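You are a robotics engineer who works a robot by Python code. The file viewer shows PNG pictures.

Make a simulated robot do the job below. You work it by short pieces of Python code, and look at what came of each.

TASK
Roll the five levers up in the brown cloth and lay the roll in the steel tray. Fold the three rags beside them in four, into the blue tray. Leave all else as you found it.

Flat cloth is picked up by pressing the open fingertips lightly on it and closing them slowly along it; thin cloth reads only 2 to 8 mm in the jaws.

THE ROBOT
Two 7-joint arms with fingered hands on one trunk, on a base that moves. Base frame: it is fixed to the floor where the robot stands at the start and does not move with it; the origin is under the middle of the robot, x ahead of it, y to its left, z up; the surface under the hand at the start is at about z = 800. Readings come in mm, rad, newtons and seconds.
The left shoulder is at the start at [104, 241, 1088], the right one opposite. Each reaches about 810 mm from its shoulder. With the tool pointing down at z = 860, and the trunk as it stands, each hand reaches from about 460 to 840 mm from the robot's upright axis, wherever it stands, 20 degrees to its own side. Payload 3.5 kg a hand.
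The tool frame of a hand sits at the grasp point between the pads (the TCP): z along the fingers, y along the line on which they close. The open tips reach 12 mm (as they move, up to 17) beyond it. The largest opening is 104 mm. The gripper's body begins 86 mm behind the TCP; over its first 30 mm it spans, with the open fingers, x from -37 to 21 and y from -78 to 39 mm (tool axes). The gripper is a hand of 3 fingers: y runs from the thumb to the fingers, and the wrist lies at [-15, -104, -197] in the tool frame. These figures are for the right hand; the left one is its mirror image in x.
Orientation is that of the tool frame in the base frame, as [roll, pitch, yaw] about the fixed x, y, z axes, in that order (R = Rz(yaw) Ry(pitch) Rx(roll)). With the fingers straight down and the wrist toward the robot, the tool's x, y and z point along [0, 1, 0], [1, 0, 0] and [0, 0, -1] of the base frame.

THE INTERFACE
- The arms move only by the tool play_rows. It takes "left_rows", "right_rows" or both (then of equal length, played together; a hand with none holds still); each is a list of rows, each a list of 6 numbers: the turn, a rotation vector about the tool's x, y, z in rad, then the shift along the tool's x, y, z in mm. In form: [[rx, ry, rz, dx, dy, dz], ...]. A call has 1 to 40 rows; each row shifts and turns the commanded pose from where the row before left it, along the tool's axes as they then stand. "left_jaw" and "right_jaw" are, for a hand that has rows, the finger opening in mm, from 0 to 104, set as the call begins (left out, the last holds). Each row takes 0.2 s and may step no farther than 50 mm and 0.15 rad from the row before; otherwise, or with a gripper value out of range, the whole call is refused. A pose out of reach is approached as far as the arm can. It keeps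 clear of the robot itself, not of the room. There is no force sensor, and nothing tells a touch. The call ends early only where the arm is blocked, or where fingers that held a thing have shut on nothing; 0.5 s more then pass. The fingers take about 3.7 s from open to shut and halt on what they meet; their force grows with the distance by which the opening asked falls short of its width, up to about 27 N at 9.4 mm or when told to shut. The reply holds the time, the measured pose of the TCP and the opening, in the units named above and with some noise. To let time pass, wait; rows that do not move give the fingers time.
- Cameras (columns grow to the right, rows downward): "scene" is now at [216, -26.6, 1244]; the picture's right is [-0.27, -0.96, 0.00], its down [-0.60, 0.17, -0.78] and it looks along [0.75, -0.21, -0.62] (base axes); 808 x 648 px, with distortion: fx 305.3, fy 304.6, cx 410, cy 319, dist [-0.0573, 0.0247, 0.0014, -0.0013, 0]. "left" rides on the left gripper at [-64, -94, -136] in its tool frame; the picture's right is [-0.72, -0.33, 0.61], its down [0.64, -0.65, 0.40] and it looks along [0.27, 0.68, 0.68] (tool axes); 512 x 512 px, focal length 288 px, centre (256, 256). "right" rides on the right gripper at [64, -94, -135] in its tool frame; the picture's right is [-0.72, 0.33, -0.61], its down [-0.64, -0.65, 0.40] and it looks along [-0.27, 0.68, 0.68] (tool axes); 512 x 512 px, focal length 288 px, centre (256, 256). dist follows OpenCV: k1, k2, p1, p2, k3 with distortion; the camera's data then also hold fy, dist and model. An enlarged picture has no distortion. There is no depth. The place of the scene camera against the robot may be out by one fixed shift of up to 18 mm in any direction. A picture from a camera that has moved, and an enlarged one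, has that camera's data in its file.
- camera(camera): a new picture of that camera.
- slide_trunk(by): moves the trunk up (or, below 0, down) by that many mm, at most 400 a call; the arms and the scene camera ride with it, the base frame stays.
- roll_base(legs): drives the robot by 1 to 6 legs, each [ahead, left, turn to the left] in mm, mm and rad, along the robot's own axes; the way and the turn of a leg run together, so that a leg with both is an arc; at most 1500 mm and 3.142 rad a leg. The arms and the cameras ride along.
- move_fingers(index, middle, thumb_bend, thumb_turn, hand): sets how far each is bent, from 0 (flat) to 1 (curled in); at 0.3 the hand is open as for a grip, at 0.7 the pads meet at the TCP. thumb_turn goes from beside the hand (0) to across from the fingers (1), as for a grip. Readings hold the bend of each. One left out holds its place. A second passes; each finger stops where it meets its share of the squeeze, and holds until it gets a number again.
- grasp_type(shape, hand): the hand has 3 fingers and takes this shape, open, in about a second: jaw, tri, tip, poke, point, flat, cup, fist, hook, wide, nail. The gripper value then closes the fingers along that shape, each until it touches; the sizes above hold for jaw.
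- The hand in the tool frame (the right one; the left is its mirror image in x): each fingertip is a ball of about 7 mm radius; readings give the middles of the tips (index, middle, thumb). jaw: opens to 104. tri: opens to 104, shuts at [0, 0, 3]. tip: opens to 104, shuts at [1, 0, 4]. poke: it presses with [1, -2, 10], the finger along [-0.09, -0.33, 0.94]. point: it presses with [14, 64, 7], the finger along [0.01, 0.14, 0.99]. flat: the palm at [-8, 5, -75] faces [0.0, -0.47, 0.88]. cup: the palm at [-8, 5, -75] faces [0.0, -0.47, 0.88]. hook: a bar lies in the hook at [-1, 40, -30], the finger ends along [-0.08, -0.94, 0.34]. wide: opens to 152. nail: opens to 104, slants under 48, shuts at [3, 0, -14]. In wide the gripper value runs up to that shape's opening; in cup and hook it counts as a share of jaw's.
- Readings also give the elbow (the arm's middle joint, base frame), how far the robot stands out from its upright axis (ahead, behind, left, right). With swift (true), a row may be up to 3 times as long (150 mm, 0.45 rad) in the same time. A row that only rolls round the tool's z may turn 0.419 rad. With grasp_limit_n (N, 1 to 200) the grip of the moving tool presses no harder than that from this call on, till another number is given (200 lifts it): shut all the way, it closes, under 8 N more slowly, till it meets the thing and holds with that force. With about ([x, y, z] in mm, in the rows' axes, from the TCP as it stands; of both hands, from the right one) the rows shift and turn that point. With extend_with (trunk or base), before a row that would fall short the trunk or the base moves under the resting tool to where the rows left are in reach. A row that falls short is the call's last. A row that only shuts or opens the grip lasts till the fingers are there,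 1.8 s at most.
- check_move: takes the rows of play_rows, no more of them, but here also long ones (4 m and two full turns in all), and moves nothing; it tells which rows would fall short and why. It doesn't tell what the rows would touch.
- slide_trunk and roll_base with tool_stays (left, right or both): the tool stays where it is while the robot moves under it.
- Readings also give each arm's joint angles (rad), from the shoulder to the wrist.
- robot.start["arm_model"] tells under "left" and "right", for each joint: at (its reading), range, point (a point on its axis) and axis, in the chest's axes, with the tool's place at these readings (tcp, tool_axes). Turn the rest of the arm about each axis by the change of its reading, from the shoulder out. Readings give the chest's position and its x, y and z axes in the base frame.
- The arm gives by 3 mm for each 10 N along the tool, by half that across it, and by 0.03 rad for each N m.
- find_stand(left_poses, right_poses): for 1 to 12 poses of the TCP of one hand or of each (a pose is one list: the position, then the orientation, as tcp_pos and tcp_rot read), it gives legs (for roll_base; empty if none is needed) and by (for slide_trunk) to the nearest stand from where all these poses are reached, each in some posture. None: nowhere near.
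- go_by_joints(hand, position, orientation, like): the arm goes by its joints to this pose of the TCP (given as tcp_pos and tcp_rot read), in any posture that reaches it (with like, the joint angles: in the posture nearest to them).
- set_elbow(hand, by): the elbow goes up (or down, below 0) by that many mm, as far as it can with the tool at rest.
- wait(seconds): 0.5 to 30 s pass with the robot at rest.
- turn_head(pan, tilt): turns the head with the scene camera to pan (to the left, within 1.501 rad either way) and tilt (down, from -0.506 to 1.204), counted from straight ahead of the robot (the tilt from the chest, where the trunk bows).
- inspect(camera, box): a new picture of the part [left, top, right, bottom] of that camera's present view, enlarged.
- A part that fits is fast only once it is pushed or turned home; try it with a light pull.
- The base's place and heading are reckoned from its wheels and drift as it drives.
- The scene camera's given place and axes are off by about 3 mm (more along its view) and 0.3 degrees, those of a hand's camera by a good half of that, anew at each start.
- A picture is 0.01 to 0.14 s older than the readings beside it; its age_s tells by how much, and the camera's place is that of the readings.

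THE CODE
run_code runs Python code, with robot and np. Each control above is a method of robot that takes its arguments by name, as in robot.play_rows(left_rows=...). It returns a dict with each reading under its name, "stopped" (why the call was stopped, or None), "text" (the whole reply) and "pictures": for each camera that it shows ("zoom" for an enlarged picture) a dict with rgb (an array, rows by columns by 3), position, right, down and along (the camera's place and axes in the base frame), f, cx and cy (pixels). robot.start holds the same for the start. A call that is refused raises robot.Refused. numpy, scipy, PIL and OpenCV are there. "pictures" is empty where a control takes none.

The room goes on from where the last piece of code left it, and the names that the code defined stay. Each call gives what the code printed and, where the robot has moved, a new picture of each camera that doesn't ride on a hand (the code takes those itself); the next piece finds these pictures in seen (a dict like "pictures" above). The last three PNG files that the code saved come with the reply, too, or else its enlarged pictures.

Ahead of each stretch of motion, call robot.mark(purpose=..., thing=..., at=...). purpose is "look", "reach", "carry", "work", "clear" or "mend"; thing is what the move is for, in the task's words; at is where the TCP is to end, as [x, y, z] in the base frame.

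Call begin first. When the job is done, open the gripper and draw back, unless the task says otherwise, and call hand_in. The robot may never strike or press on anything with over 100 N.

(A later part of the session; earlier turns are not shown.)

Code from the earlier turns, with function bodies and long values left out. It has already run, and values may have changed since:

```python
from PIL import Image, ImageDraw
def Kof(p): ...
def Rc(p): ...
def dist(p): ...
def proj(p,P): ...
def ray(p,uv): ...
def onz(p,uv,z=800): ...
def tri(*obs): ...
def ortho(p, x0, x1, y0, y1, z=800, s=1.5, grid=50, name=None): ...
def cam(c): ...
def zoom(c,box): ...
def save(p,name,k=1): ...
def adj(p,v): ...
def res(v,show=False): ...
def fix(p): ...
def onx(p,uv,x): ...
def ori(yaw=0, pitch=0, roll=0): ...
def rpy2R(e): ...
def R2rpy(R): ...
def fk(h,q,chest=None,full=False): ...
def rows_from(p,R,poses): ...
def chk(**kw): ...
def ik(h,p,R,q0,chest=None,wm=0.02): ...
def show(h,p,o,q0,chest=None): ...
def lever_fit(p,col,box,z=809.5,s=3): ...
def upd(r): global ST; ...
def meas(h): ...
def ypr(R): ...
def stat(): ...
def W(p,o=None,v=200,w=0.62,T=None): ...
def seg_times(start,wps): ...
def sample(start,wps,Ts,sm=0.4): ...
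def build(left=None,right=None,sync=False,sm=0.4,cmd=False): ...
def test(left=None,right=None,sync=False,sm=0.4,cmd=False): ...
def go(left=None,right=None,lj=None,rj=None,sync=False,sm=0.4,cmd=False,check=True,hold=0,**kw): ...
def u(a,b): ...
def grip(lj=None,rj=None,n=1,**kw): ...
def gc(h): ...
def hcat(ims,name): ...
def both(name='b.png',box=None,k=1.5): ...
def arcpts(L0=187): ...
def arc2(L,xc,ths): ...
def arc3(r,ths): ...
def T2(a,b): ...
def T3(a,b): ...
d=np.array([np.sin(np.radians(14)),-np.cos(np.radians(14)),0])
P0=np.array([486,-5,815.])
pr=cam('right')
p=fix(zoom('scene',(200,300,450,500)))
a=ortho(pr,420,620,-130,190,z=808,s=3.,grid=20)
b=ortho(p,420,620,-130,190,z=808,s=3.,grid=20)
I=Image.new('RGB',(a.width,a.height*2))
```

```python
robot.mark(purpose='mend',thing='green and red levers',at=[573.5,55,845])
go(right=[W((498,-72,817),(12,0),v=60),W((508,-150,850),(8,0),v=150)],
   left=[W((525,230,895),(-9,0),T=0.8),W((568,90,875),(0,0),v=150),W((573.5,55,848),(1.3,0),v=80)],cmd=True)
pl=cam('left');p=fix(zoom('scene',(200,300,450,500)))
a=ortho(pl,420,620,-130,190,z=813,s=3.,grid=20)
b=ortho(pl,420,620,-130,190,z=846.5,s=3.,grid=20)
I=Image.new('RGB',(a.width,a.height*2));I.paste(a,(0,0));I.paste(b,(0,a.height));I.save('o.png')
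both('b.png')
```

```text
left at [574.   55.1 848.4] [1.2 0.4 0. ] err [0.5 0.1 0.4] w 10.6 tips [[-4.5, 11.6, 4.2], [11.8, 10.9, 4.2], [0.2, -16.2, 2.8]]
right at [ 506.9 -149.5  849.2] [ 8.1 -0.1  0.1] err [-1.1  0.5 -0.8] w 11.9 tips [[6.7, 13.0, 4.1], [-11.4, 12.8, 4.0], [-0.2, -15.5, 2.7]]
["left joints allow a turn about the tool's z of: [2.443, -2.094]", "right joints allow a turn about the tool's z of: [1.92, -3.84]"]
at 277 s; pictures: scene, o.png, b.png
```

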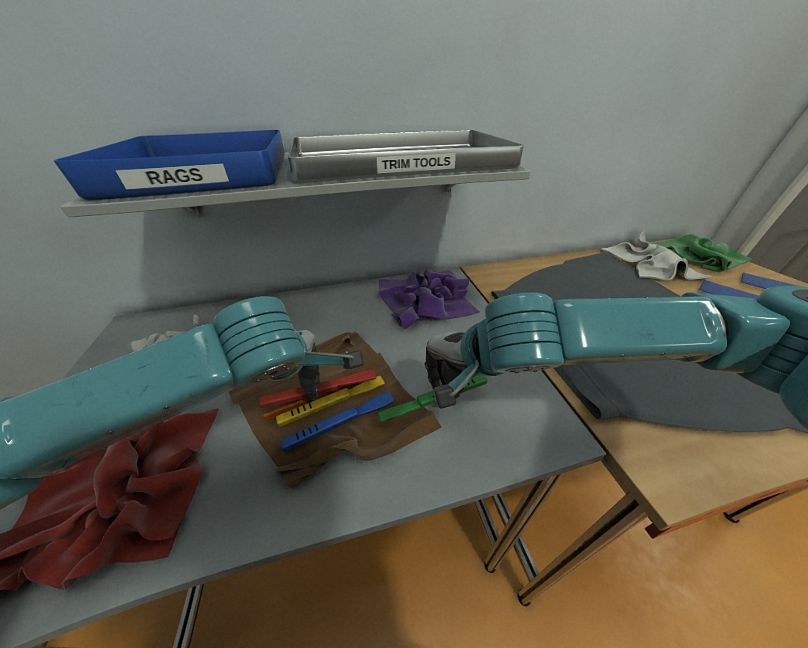

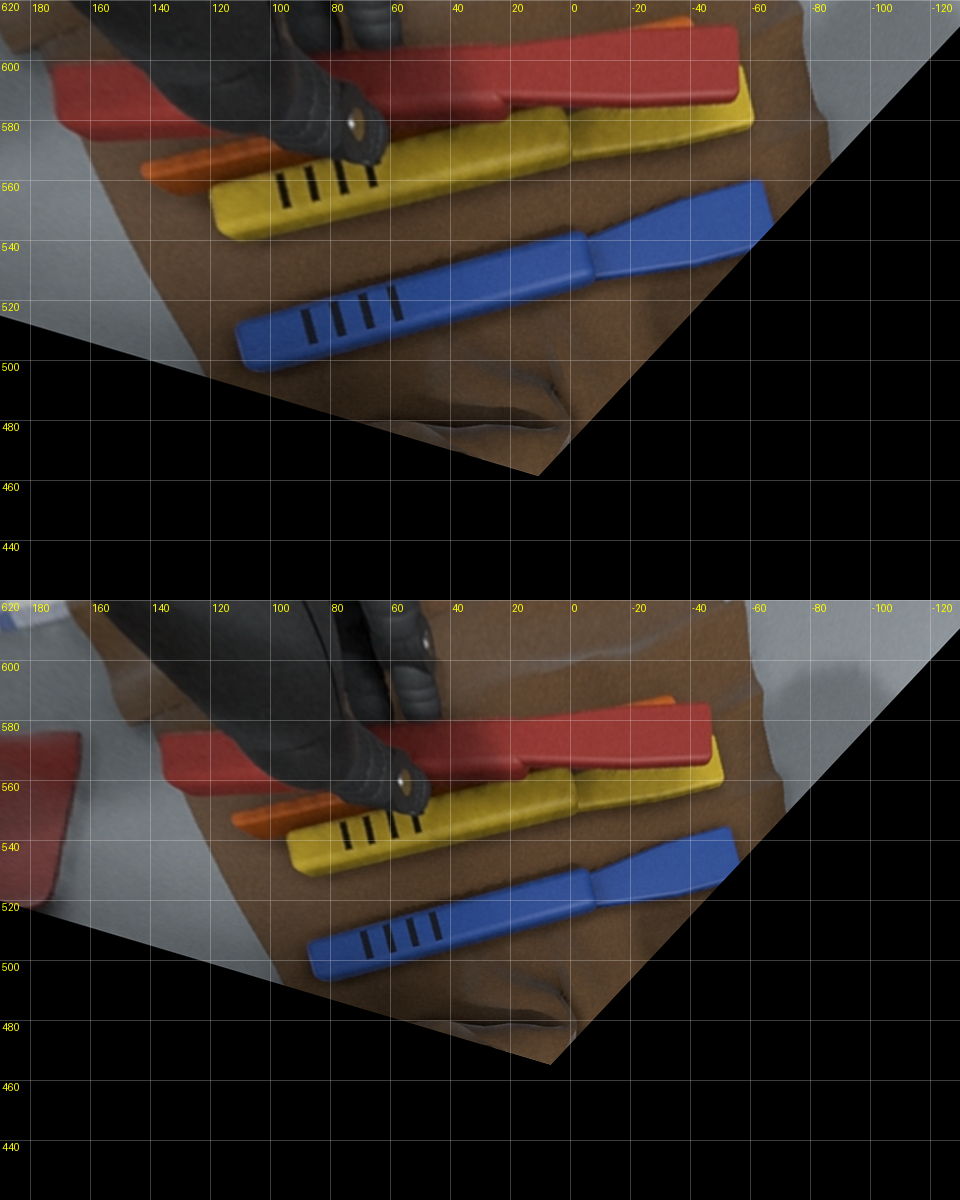

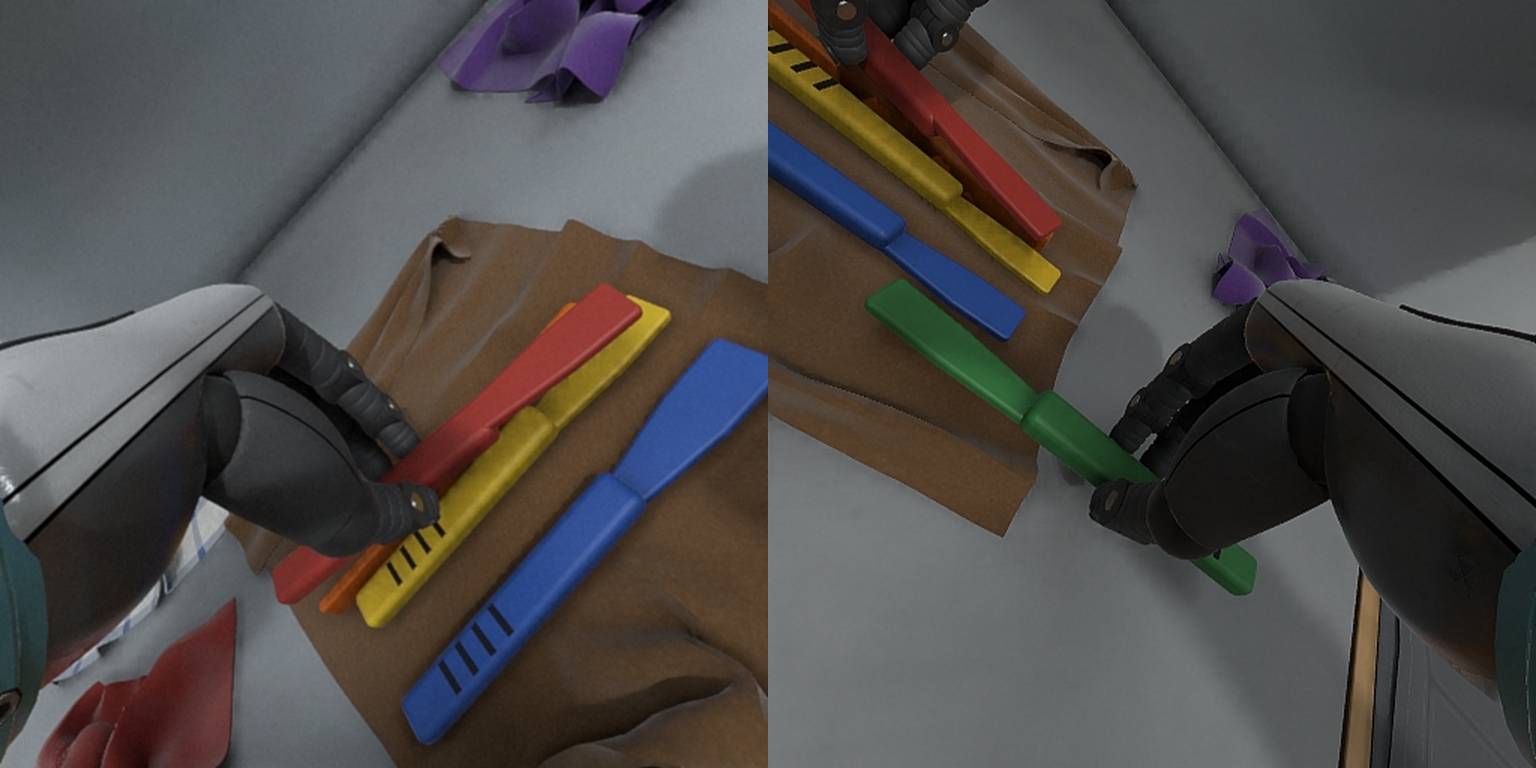

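```python
p=fix(zoom('scene',(200,300,470,520)))
a=ortho(p,400,780,-160,240,z=802,s=2.4,grid=20,name='o.png')
pr=cam('right')
b=ortho(pr,400,780,-160,240,z=802,s=2.4,grid=20,name='o2.png')
save(p,'z.png',1.5)
```

```text
at 277 s; pictures: o.png, o2.png, z.png
```

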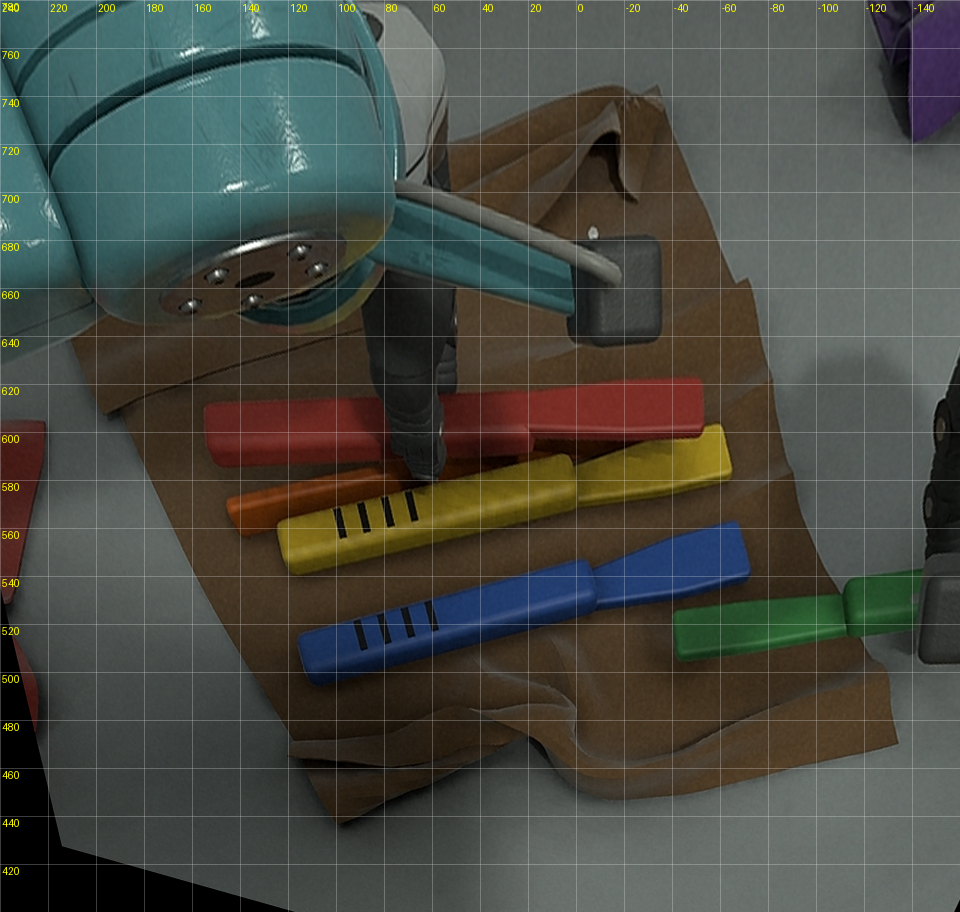

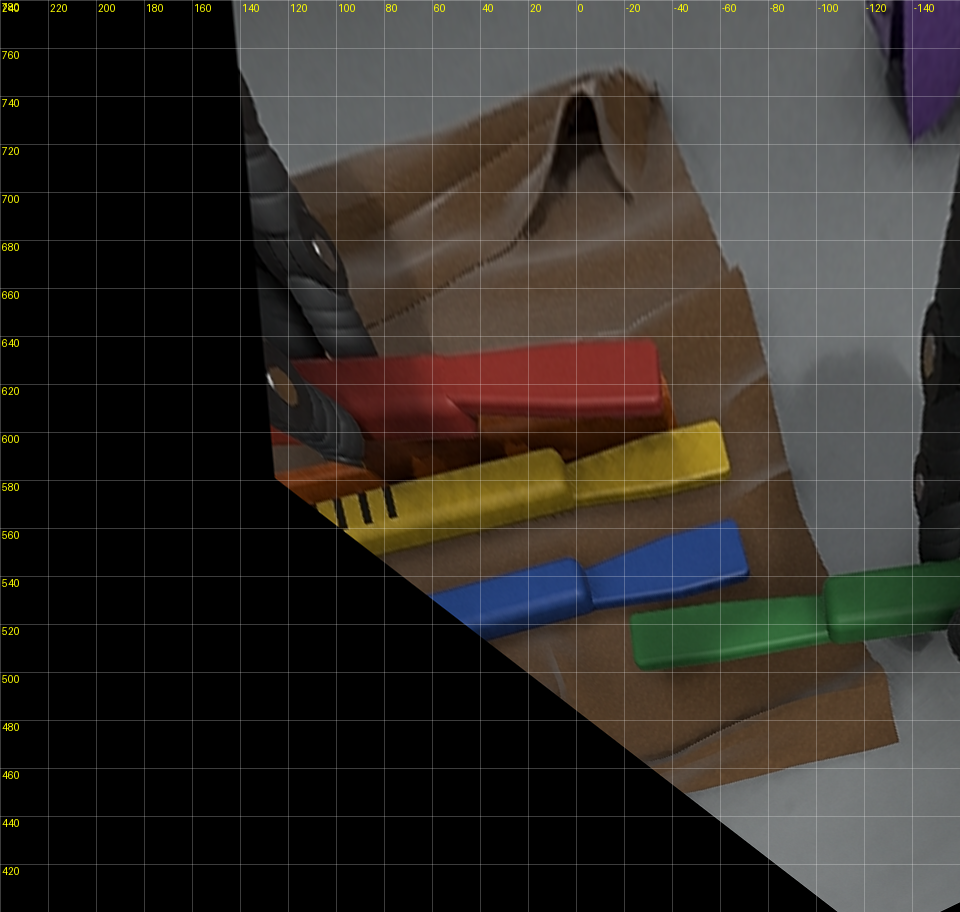

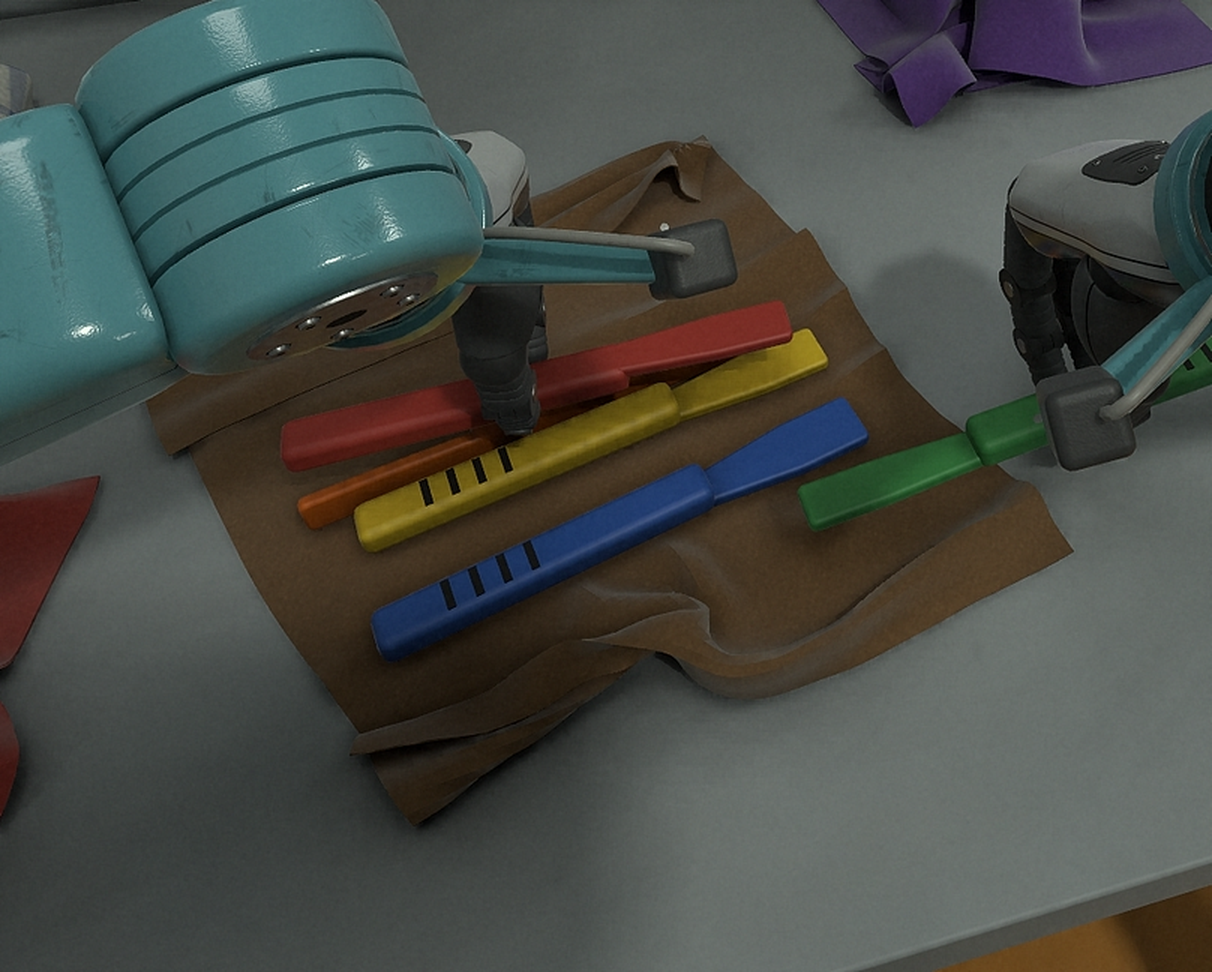

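```python
robot.mark(purpose='mend',thing='red lever',at=[567,49.6,831.5])
go(left=[W((567.2,49.6,840),(11.2,0),v=60),W((567,49.6,831.5),(11.2,0),v=30)],cmd=True)
grip(lj=28)
robot.mark(purpose='mend',thing='green lever',at=[531,13,845])
go(left=[W((567,49.6,862),(11.2,0),v=100),W((520,215,880),(5,0),v=220)],
   right=[W((508,-148,852),(9,0),T=0.8),W((530,5,852),(16,0),v=170),W((531,13,845),(16.5,0),v=60)],cmd=True)
pr=cam('right');pl=cam('left')
a=ortho(pr,440,640,-110,190,z=813,s=3.2,grid=20)
b=ortho(pr,440,640,-110,190,z=843.5,s=3.2,grid=20)
I=Image.new('RGB',(a.width,a.height*2));I.paste(a,(0,0));I.paste(b,(0,a.height));I.save('o.png')
both('b.png')
```

```text
left at [567.5  49.4 832.4] [11.1  0.3 -0.1] err [ 0.5 -0.2  0.9] w 10.6 tips [[-4.5, 11.6, 4.2], [11.8, 10.9, 4.2], [0.2, -16.2, 2.8]]
["left joints allow a turn about the tool's z of: [2.793, -1.92]"]
left grip w 27.5 at [567.4  49.4 831.5] tips [[-5.8, 20.7, 5.0], [10.9, 20.4, 3.1], [-0.1, -22.8, 2.8]] t 280.1
left at [519.4 214.4 880.2] [ 5.1  0.  -0. ] err [-0.6 -0.6  0.2] w 28.4 tips [[-5.8, 20.7, 5.0], [10.9, 20.4, 3.1], [-0.1, -22.8, 2.8]]
right at [530.6  13.7 844.3] [16.3  0.   0.3] err [-0.4  0.7 -0.7] w 11.9 tips [[6.7, 13.0, 4.1], [-10.3, 13.7, 4.5], [-0.2, -15.5, 2.7]]
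["left joints allow a turn about the tool's z of: [4.014, -1.745]", "right joints allow a turn about the tool's z of: [2.094, -2.443]"]
at 283 s; pictures: scene, o.png, b.png
```

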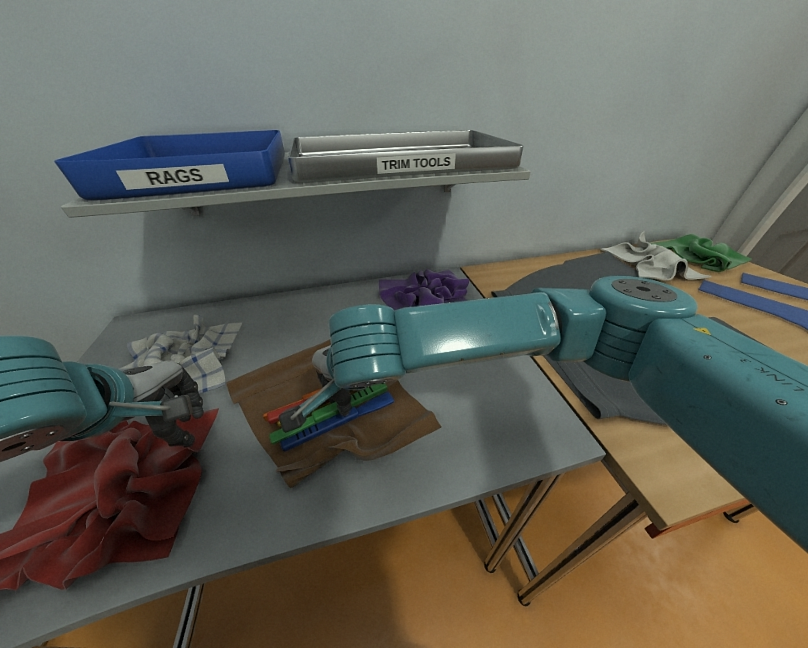

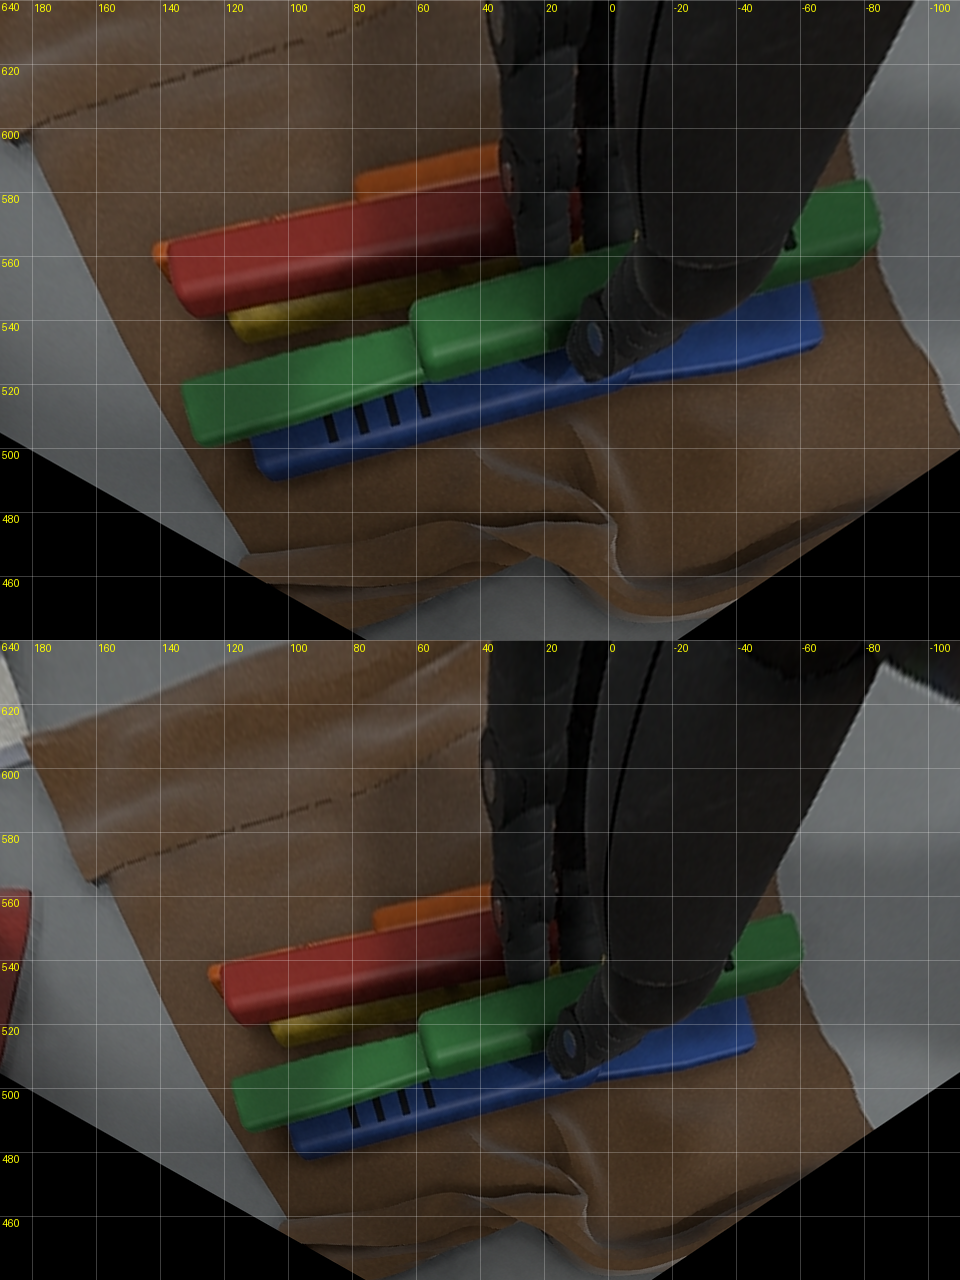

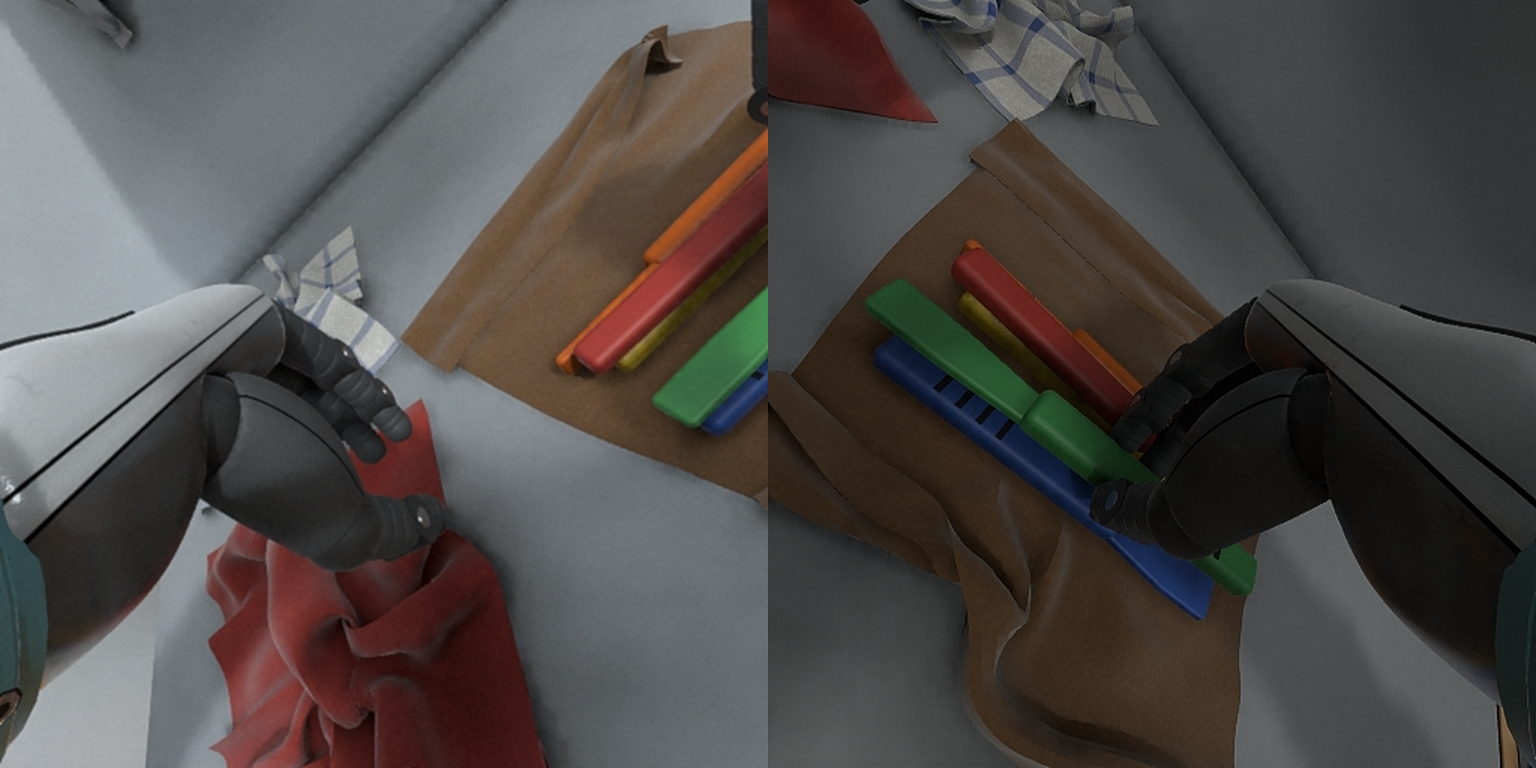

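```python
robot.mark(purpose='mend',thing='green lever',at=[531.3,13,828])
go(right=[W((531.3,13,828.3),(16.3,0),v=35)],cmd=True)
grip(rj=26)
robot.mark(purpose='mend',thing='five levers',at=[552,37,815])
go(right=[W((531.3,13,846),(16.3,0),v=70)],cmd=True)
go(right=[W((552,37,848),(14,0),T=1.4)],rj=86,cmd=True,hold=2)
pr=cam('right');pl=cam('left')
a=ortho(pr,440,640,-110,190,z=825,s=3.2,grid=20)
b=ortho(pl,440,640,-110,190,z=825,s=3.2,grid=20)
I=Image.new('RGB',(a.width,a.height*2));I.paste(a,(0,0));I.paste(b,(0,a.height));I.save('o.png')
both('b.png')
```

```text
right at [530.7  13.6 828.6] [16.3  0.1  0.3] err [-0.6  0.6  0.3] w 11.0 tips [[6.7, 13.0, 4.1], [-11.6, 13.5, 3.5], [-0.2, -15.5, 2.7]]
["right joints allow a turn about the tool's z of: [2.094, -2.443]"]
right grip w 27.3 at [530.7  13.5 828.5] tips [[7.0, 20.1, 4.3], [-11.8, 19.4, 4.0], [-0.8, -20.8, 3.4]] t 285.7
right at [530.6  13.4 845.8] [16.3  0.1  0.3] err [-0.7  0.4 -0.2] w 27.7 tips [[6.4, 19.7, 4.0], [-10.7, 19.9, 2.9], [-0.8, -20.8, 3.4]]
["right joints allow a turn about the tool's z of: [2.094, -2.443]"]
right at [551.7  37.8 848.5] [14.2 -0.1  0.2] err [-0.3  0.8  0.5] w 84.9 tips [[5.2, 50.0, 4.3], [-11.2, 50.1, 3.5], [-0.5, -51.1, 3.2]]
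["right joints allow a turn about the tool's z of: [1.571, -2.094]"]
at 289 s; pictures: scene, o.png, b.png
```

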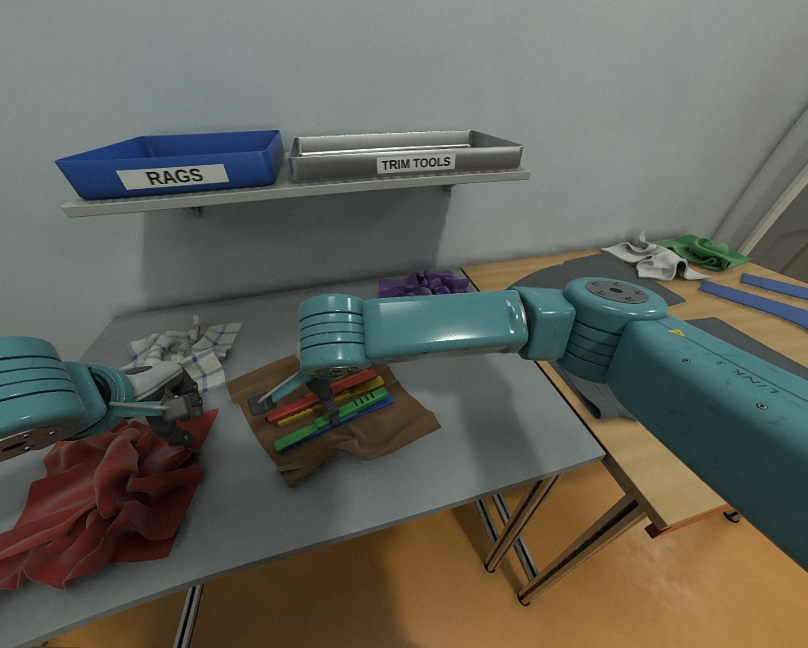

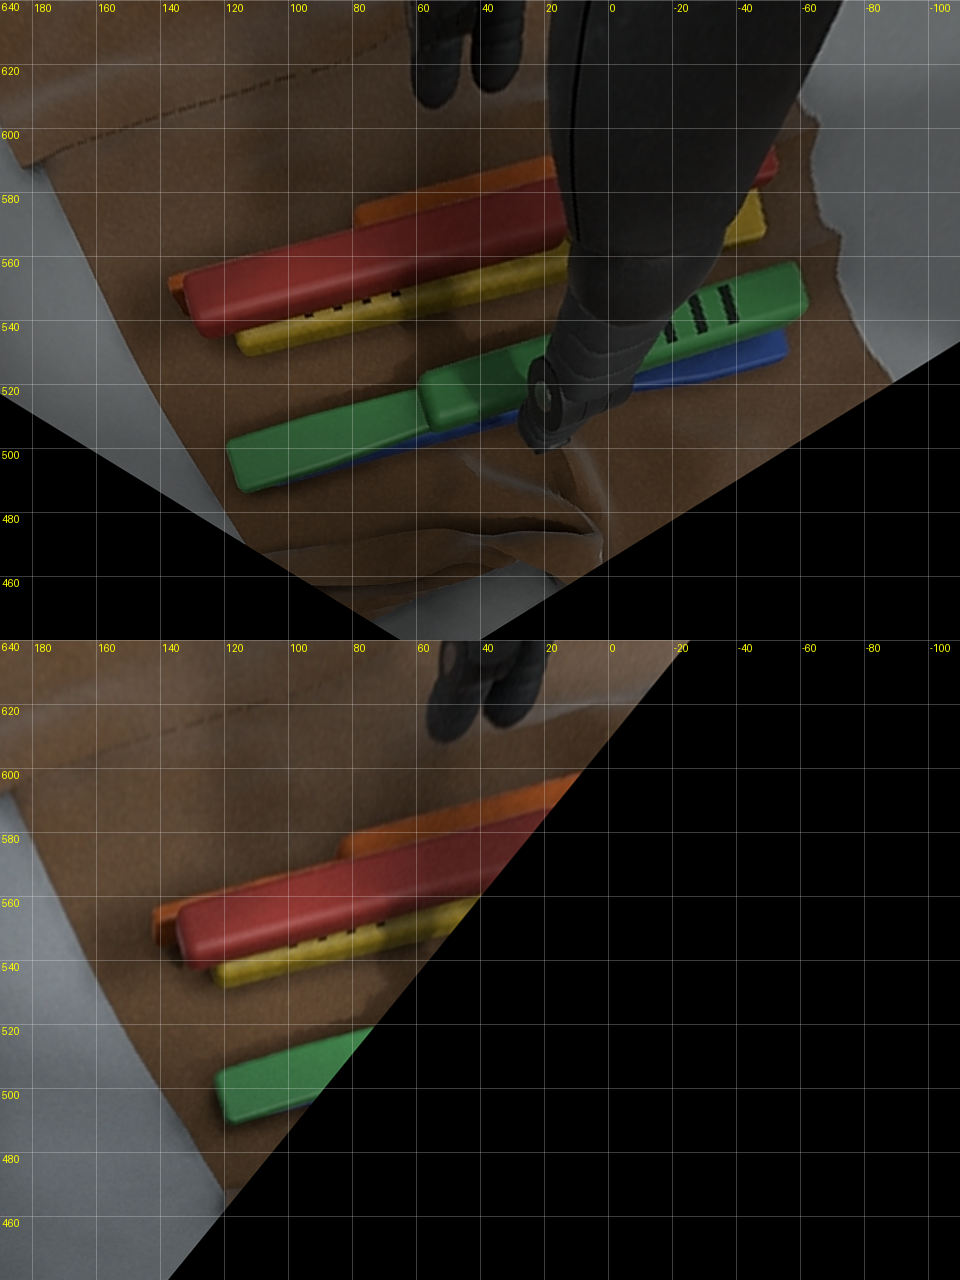

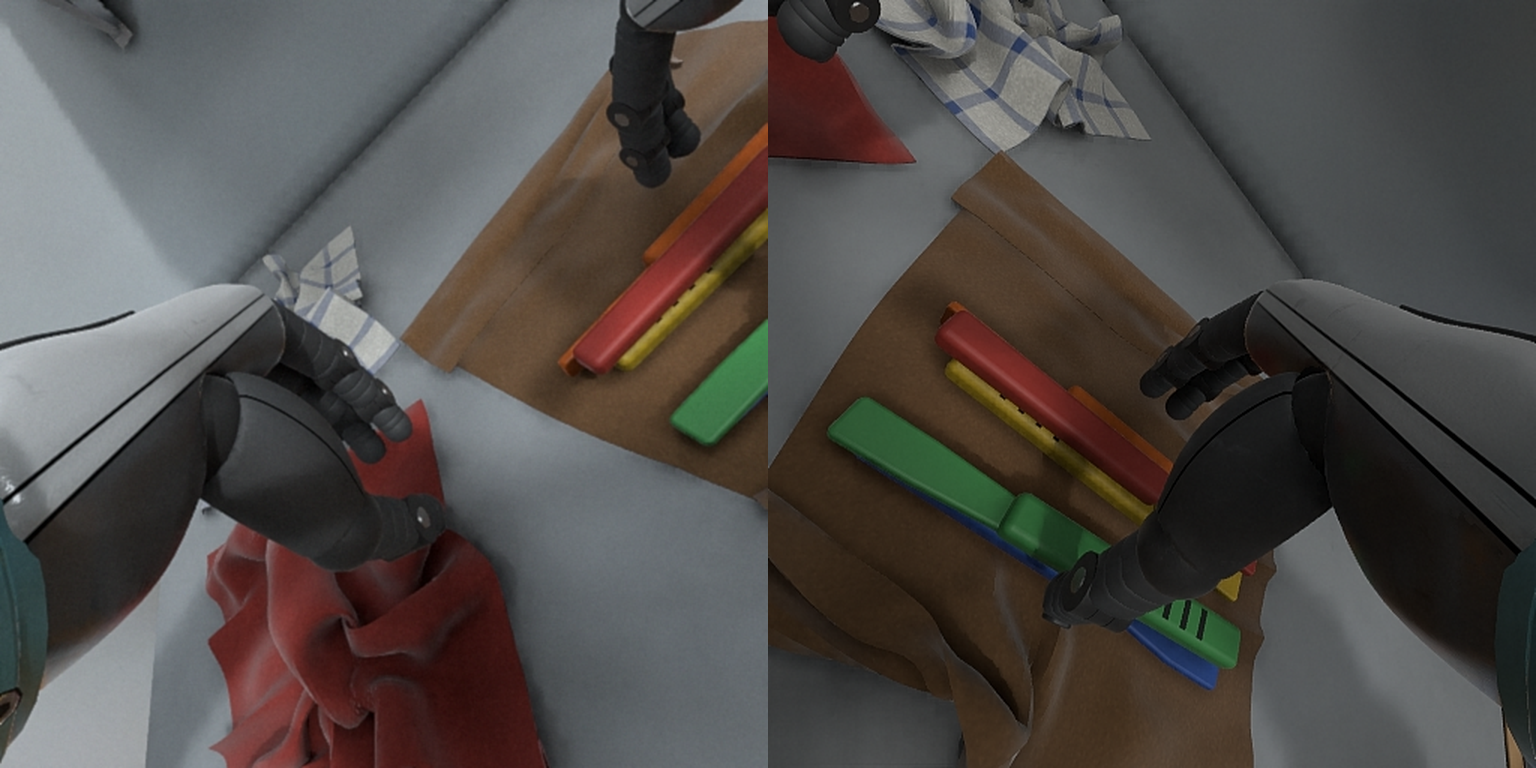

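```python
u=np.array([np.cos(np.radians(14)),np.sin(np.radians(14)),0])
P0=np.array([551.5,37,815.5])
robot.mark(purpose='work',thing='five levers',at=list(P0+11*u))
go(right=[W(P0,(14,0),v=60)],cmd=True)
go(right=[W(P0,(14,0),T=0.2),W(P0+11*u,(14,0),T=1.0)],rj=50,cmd=True,grasp_limit_n=8,hold=1)
print(gc('right'))
pr=cam('right');pl=cam('left')
a=ortho(pr,440,640,-110,190,z=825,s=3.2,grid=20)
b=ortho(pl,440,640,-110,190,z=825,s=3.2,grid=20)
I=Image.new('RGB',(a.width,a.height*2));I.paste(a,(0,0));I.paste(b,(0,a.height));I.save('o.png')
both('b.png')
save(zoom('scene',(230,340,450,490)),'z.png',1.5)
```

```text
right at [550.5  37.6 815.8] [14.2 -0.2  0.2] err [-1.   0.6  0.3] w 84.9 tips [[5.2, 50.0, 4.3], [-11.2, 50.1, 3.5], [-0.5, -51.1, 3.2]]
["right joints allow a turn about the tool's z of: [1.571, -2.094]"]
right at [561.7  40.1 815.7] [14.2 -0.1  0.2] err [-0.5  0.4  0.2] w 50.6 tips [[6.0, 33.7, 3.0], [-11.1, 33.0, 3.4], [-0.1, -33.5, 3.5]]
["right joints allow a turn about the tool's z of: [1.571, -1.92]"]
(np.float64(-0.07499999999999929), np.float64(52.849999999999994))
at 294 s; pictures: scene, o.png, b.png, z.png
```

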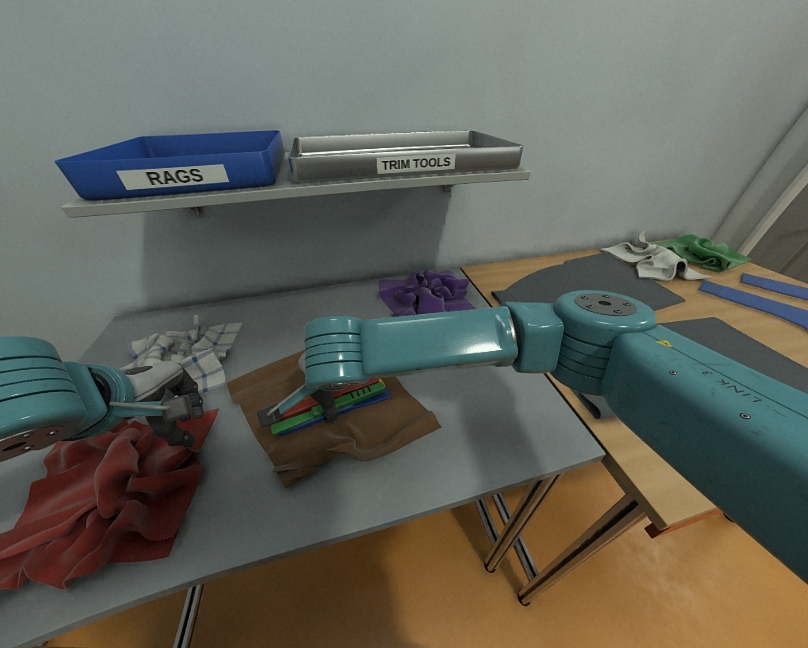

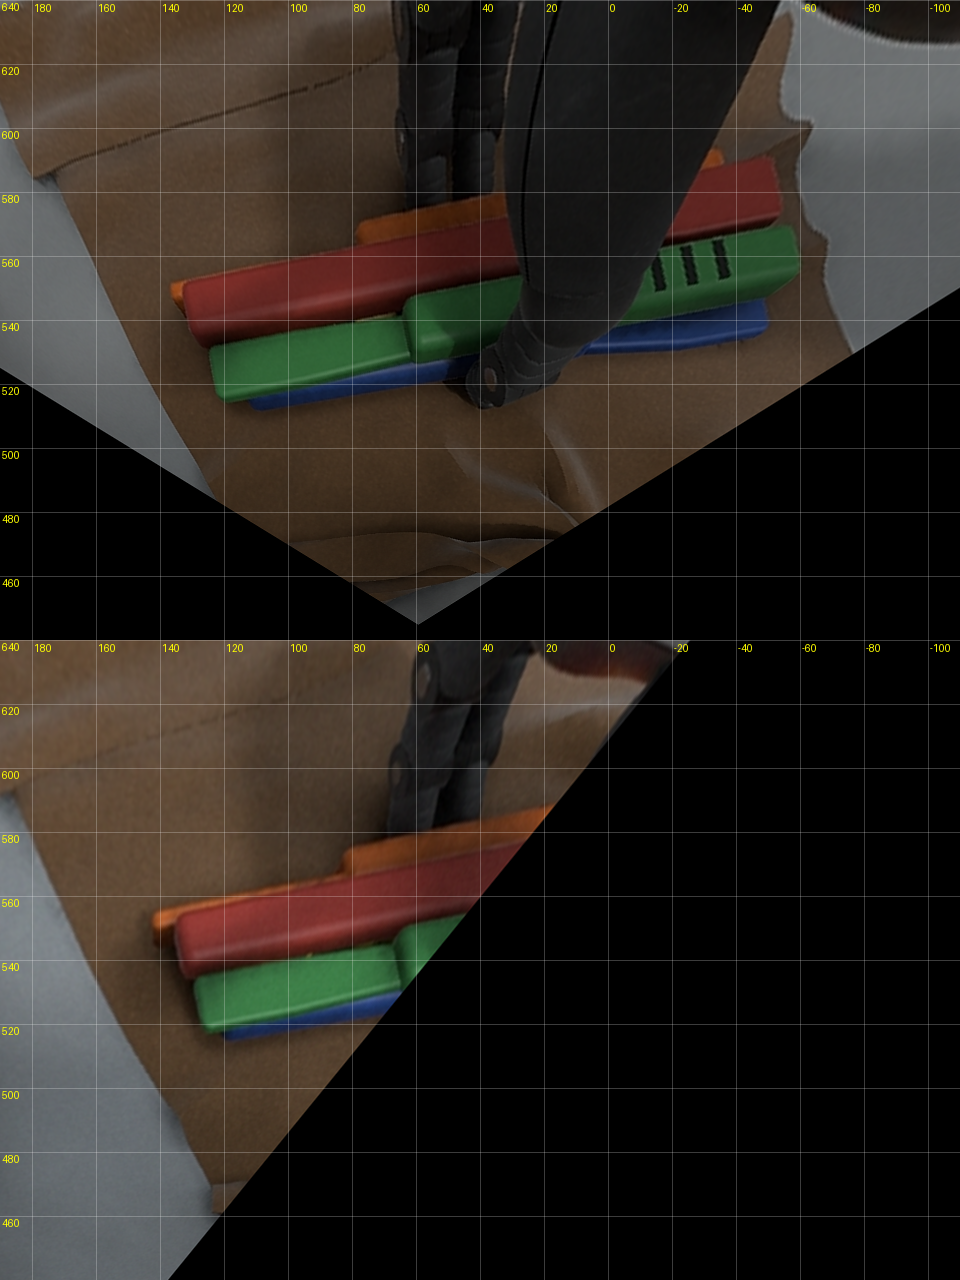

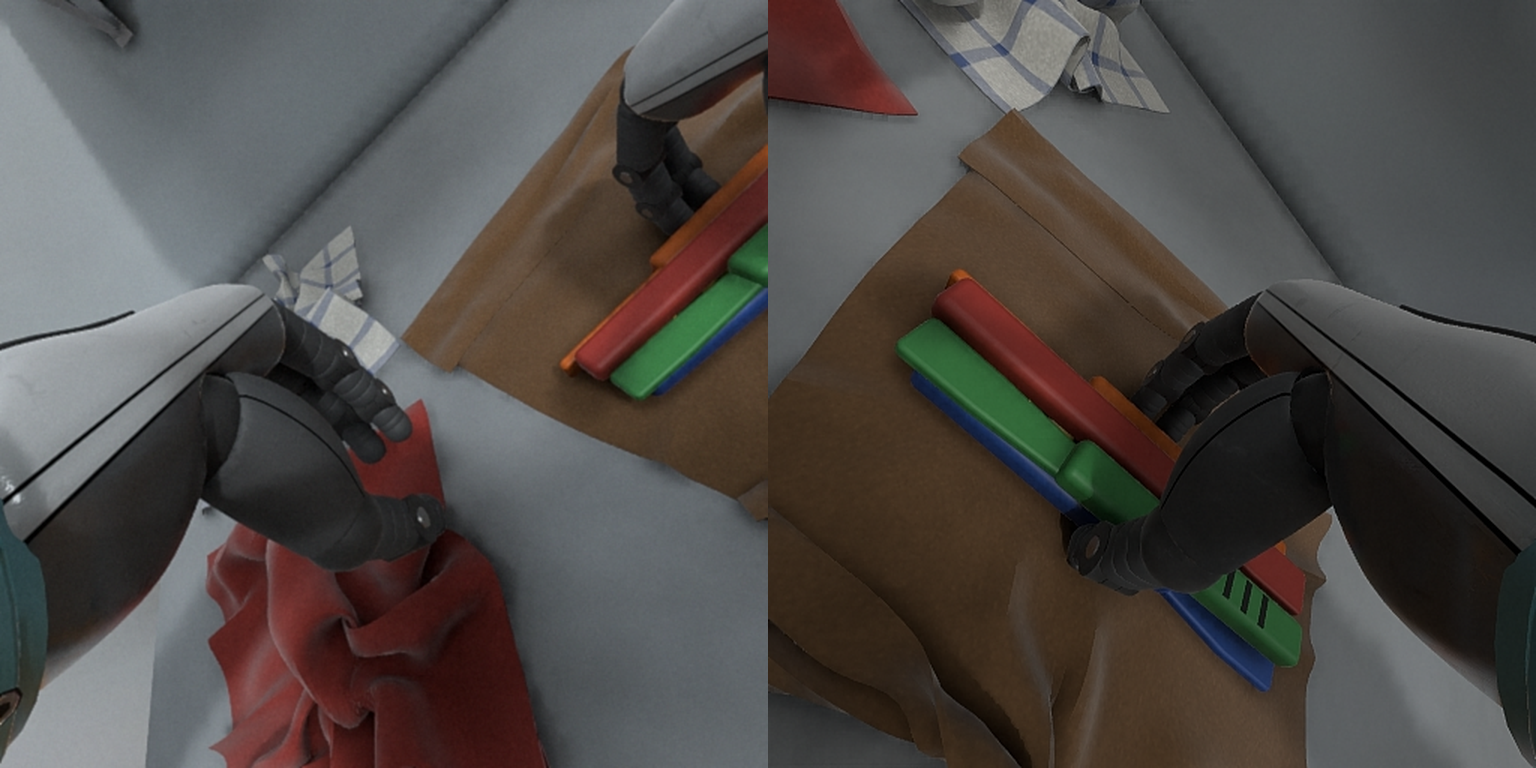

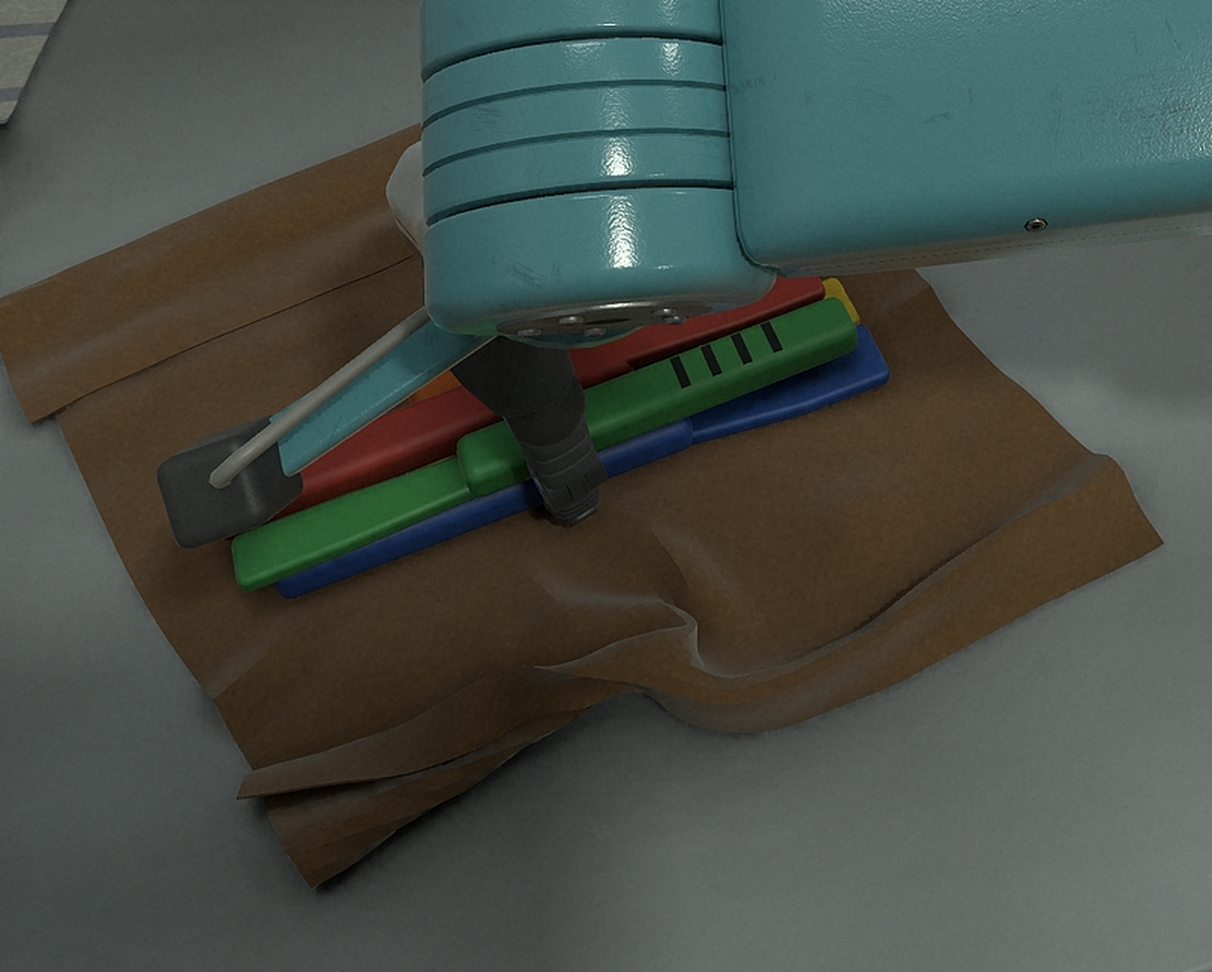

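```python
robot.mark(purpose='work',thing='five levers',at=[571,38,815.5])
grip(rj=42,grasp_limit_n=8)
print(gc('right'))
go(right=[W((562.5,39.5,819),(14,0),v=12)],cmd=True)
print(gc('right'))
both('b.png')
save(zoom('scene',(230,340,450,490)),'z.png',1.5)
```

```text
right grip w 47.1 at [561.2  40.1 816. ] tips [[4.9, 31.1, 3.9], [-10.8, 31.0, 4.6], [0.3, -31.9, 2.9]] t 299.2
(np.float64(-0.42499999999999893), np.float64(48.95))
right at [561.9  39.8 819.1] [13.7 -0.1  0.2] err [-0.6  0.3  0.1] w 46.4 tips [[4.9, 31.1, 3.9], [-10.8, 31.0, 4.6], [0.0, -31.4, 2.5]]
["right joints allow a turn about the tool's z of: [1.571, -1.92]"]
(np.float64(-0.17499999999999893), np.float64(48.45))
at 301 s; pictures: scene, b.png, z.png
```

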